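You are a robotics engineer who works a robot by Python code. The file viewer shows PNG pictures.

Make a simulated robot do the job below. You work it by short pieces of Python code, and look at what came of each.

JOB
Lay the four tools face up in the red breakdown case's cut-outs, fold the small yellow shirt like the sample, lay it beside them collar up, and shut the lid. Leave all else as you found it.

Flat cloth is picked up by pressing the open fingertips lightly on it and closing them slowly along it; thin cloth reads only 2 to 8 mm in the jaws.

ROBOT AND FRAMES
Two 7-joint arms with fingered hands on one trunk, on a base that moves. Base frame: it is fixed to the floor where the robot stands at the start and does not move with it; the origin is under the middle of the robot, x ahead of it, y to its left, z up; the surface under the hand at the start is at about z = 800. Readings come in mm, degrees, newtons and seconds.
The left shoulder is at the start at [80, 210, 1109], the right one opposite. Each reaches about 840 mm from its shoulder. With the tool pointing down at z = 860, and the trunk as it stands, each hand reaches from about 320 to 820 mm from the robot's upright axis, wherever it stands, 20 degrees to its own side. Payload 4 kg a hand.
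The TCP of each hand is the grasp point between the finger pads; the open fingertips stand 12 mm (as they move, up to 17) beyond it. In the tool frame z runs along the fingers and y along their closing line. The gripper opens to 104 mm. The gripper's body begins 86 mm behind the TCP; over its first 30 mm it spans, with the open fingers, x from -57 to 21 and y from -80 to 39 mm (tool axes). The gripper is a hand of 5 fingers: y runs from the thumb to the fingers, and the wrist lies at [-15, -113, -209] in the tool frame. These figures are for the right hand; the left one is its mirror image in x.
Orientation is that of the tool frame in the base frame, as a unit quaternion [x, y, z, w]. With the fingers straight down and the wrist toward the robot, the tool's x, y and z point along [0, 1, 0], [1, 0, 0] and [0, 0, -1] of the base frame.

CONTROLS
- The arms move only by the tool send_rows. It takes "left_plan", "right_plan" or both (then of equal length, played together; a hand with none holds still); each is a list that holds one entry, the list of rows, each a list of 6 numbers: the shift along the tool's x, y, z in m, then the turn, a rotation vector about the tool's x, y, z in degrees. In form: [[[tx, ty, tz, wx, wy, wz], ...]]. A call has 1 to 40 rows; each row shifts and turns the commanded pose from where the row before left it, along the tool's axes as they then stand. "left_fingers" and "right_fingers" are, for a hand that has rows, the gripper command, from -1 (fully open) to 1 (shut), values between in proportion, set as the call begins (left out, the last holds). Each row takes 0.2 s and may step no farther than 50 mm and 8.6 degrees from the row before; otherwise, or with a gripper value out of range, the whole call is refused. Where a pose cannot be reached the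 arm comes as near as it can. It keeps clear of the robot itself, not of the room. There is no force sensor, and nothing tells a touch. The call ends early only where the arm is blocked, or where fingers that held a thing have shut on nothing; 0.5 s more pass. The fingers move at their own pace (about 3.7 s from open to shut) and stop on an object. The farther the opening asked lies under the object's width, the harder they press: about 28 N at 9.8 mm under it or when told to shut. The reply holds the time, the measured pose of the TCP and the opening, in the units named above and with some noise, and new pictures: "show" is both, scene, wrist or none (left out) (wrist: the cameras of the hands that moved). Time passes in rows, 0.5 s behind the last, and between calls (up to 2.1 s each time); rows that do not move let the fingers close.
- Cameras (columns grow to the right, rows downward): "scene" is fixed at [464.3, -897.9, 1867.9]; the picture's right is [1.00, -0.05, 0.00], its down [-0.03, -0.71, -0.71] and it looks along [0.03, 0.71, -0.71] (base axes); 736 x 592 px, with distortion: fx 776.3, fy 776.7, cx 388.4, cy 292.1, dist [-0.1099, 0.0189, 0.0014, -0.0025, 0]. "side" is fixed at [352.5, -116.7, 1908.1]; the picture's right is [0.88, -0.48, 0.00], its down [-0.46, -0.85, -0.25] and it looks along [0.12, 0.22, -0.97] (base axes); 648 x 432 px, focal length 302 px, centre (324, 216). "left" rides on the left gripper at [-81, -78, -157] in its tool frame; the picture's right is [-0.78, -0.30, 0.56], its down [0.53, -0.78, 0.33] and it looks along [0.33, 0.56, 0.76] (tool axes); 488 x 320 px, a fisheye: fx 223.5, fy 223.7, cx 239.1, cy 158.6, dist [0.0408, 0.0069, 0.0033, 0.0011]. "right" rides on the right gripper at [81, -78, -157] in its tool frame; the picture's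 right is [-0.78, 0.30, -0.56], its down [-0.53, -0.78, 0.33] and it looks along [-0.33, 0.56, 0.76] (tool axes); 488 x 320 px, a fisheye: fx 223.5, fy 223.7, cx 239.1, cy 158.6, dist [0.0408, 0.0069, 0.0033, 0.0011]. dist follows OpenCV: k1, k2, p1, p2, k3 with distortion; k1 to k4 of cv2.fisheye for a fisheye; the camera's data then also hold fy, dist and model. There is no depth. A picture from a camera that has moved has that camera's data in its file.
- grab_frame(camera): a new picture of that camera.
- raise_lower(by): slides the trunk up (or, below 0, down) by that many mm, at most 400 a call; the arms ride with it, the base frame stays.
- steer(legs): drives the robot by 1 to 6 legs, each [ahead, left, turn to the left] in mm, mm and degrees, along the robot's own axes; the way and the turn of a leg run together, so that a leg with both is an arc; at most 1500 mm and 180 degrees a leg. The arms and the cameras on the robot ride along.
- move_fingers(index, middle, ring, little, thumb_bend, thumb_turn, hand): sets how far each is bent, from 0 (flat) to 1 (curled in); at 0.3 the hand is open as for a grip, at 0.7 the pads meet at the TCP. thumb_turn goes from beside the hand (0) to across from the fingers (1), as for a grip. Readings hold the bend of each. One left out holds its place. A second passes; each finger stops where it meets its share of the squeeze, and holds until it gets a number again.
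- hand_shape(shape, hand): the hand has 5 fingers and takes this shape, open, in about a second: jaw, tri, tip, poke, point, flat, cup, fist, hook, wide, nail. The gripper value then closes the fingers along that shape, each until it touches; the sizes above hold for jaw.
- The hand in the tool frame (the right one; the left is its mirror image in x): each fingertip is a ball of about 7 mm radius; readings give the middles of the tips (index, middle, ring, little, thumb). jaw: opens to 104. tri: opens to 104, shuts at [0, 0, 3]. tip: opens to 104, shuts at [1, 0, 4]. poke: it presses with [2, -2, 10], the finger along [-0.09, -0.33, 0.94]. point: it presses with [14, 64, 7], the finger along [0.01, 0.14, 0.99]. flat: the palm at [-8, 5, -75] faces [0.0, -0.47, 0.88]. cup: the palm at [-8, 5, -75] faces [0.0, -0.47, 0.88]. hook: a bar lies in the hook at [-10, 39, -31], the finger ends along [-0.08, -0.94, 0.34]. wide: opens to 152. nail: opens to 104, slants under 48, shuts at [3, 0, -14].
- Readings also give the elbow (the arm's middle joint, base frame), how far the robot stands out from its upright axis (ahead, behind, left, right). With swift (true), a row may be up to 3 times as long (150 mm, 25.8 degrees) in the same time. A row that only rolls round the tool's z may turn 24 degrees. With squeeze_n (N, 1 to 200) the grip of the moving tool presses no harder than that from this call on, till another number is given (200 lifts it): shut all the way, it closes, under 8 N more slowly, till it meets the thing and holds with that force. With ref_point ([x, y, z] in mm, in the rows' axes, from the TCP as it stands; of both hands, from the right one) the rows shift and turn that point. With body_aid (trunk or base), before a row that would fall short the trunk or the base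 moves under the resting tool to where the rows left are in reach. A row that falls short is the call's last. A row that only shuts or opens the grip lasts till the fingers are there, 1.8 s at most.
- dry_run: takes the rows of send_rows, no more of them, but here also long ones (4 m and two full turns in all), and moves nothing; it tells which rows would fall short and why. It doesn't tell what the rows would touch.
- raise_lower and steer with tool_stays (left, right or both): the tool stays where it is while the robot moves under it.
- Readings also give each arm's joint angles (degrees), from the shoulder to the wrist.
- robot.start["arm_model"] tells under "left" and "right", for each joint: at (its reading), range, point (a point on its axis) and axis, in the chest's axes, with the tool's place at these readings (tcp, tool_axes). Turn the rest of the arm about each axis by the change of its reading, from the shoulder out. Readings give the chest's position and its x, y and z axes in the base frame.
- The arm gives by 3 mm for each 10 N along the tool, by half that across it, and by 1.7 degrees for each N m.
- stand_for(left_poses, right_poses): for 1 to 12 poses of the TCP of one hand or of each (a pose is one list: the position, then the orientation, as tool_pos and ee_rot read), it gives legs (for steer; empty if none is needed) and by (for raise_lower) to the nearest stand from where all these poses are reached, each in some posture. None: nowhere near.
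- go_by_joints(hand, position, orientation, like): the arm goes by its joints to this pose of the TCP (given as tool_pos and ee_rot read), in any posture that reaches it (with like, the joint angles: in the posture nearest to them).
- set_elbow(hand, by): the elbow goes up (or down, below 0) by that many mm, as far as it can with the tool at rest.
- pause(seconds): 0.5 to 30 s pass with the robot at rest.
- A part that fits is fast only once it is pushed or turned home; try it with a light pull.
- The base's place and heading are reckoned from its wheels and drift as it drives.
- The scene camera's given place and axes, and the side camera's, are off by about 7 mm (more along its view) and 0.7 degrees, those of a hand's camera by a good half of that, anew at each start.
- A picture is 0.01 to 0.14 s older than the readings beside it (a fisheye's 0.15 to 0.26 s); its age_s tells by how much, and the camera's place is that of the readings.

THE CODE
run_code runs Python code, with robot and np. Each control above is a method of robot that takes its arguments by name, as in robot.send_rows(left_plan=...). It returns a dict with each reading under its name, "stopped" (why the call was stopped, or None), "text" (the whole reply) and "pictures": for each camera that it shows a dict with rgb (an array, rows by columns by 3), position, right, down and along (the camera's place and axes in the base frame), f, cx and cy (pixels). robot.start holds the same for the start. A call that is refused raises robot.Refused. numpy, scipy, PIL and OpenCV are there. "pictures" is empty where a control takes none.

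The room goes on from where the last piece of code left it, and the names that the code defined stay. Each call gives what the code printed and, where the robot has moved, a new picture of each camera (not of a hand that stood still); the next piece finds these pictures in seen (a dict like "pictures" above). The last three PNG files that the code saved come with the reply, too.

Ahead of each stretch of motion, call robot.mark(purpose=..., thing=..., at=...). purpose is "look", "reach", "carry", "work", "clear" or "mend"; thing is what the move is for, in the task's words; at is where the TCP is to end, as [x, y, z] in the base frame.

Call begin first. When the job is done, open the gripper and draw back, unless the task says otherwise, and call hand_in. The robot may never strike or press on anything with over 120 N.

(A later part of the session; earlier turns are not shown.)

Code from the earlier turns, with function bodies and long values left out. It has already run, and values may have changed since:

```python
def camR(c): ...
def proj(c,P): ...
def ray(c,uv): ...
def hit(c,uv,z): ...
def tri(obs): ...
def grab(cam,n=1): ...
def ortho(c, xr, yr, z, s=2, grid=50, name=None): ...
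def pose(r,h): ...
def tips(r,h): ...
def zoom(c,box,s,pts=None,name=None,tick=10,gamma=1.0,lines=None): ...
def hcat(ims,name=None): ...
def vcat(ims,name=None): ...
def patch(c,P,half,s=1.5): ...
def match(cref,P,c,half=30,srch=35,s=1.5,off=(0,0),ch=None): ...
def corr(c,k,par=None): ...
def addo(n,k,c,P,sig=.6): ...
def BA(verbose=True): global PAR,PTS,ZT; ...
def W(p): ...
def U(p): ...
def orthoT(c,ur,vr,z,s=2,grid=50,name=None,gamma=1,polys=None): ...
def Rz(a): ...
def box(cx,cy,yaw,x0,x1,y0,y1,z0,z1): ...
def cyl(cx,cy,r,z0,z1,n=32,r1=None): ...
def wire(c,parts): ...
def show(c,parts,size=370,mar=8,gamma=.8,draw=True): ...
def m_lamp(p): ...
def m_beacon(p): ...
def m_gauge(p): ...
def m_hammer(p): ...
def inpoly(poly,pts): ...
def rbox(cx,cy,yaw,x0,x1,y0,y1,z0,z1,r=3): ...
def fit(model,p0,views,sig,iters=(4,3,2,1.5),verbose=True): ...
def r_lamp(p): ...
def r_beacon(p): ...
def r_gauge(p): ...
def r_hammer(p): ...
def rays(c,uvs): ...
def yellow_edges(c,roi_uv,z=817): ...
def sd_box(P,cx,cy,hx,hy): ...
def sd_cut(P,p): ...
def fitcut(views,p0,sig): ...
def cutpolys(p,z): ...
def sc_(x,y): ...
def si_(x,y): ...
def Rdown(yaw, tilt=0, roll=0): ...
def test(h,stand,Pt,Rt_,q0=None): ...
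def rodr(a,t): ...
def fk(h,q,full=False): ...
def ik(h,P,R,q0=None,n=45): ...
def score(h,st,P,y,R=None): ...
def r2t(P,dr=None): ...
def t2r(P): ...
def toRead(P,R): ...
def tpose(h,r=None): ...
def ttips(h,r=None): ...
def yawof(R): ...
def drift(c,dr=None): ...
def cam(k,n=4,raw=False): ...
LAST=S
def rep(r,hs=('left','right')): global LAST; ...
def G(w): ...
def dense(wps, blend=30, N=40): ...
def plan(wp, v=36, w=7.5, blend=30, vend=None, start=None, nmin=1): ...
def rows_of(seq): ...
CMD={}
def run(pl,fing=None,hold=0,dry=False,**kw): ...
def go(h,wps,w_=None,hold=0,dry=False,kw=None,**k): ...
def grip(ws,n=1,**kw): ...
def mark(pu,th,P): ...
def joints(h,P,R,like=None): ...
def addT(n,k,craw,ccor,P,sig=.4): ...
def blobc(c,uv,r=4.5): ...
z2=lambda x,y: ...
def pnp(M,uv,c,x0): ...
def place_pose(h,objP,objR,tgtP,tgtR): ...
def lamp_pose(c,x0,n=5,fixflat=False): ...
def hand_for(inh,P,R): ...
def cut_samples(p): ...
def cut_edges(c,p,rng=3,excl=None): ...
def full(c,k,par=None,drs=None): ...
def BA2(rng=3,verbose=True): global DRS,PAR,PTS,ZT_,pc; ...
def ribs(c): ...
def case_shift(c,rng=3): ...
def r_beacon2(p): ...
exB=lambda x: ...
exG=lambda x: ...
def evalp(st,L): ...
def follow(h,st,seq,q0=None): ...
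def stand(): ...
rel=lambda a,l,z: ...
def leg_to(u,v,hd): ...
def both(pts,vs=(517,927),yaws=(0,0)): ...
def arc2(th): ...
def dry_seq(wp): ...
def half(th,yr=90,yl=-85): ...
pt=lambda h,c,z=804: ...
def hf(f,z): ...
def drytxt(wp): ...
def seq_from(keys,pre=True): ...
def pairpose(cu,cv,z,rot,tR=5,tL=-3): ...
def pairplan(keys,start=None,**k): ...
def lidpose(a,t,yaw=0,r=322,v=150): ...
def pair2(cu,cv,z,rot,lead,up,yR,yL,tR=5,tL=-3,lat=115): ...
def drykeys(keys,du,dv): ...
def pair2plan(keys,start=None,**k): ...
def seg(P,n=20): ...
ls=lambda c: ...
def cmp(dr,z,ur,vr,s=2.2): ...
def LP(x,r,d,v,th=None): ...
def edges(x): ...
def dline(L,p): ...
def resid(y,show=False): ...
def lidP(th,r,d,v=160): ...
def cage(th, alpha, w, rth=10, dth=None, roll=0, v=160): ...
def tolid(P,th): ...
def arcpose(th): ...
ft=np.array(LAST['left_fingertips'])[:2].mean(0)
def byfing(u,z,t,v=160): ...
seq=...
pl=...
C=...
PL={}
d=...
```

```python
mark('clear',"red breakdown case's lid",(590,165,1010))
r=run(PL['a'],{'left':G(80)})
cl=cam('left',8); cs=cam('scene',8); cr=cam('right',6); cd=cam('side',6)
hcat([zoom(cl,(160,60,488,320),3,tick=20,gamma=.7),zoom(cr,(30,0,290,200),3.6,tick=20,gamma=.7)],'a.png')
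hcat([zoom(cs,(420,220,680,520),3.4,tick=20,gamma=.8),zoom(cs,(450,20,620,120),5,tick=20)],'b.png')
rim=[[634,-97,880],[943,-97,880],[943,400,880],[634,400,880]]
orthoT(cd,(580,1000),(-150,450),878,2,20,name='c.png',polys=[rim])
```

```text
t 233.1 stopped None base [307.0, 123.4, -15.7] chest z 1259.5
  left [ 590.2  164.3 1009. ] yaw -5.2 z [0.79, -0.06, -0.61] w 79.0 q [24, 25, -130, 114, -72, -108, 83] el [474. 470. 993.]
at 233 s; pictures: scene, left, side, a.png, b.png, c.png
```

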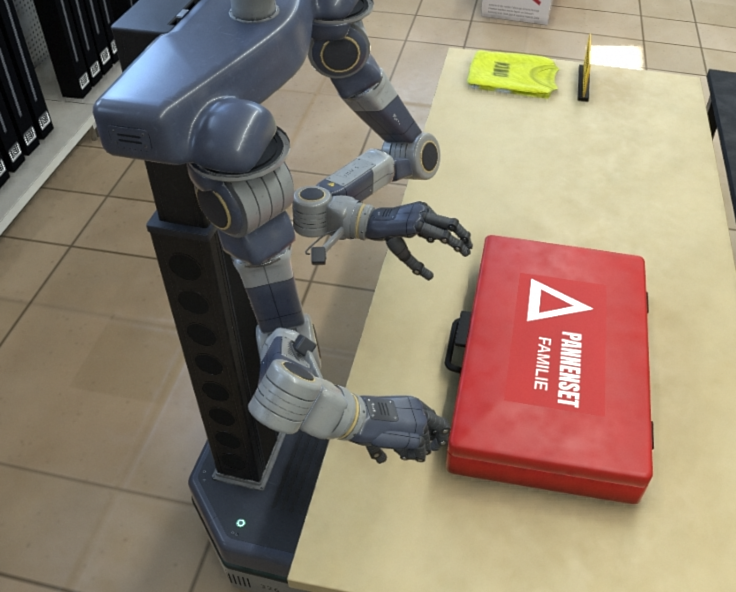

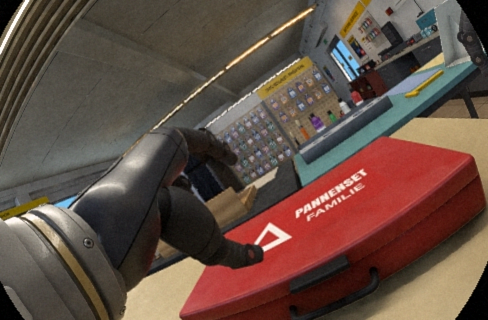

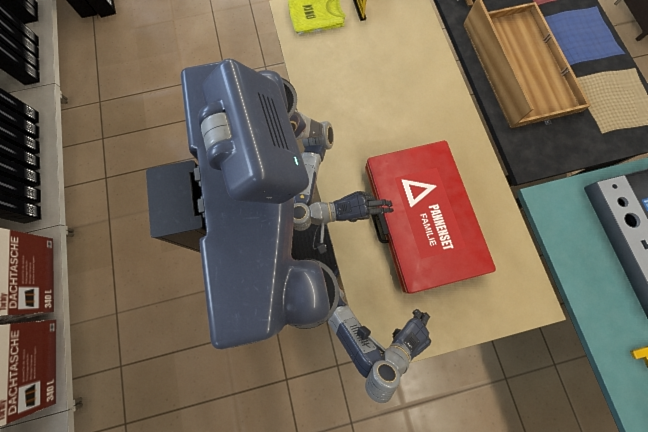

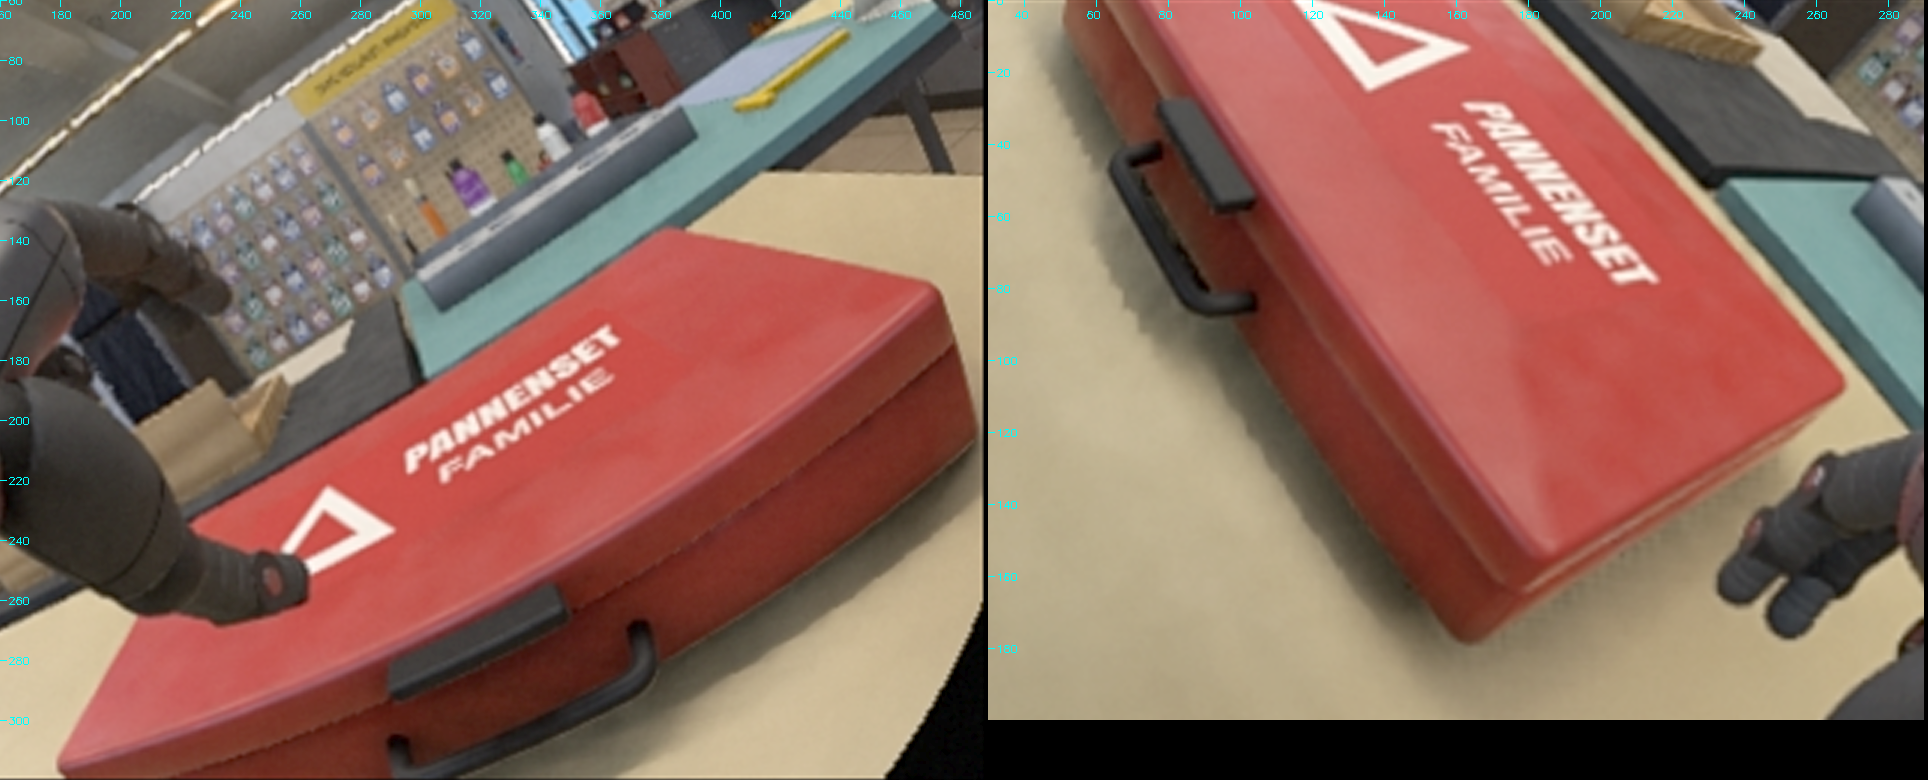

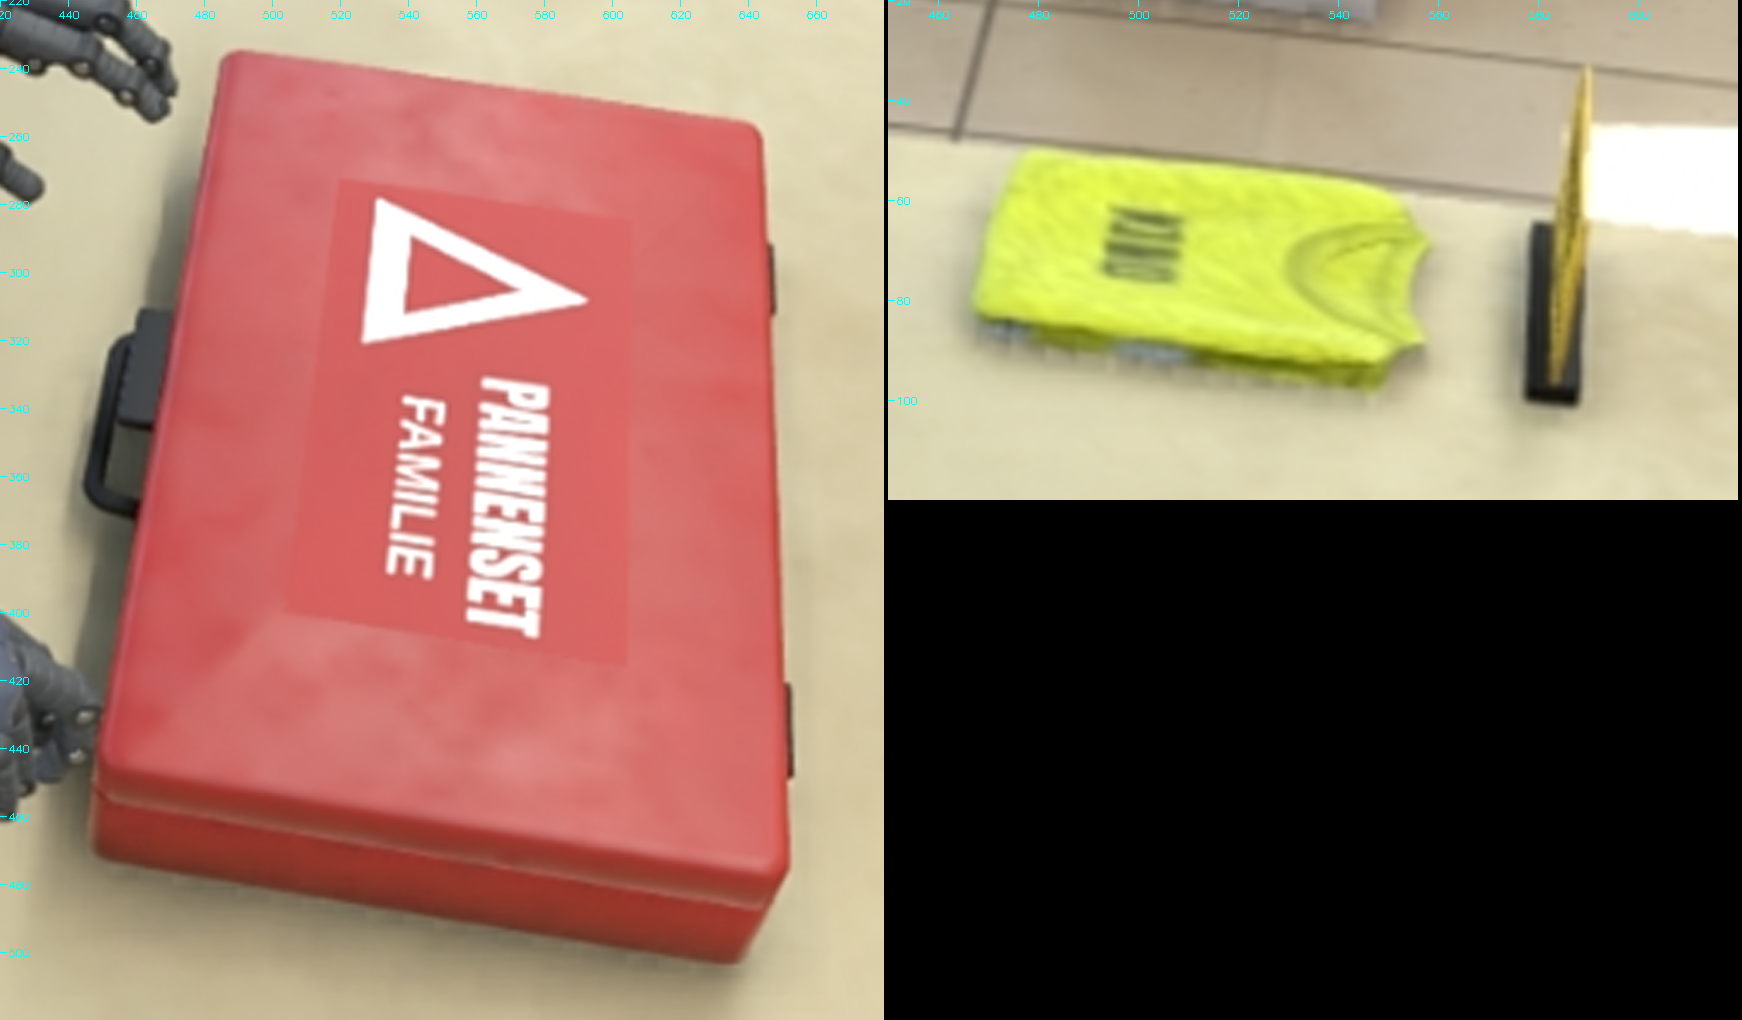

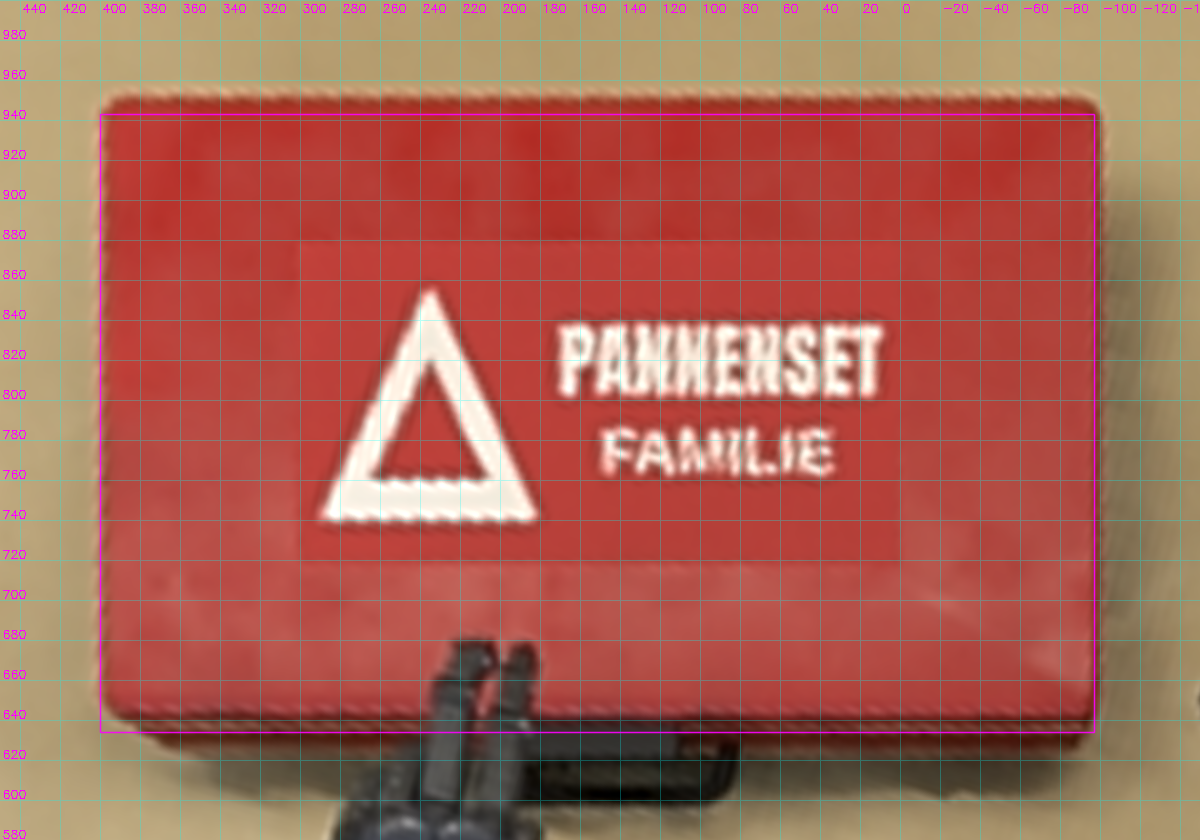

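Request:
hand_in()

```text
Handed in.
```

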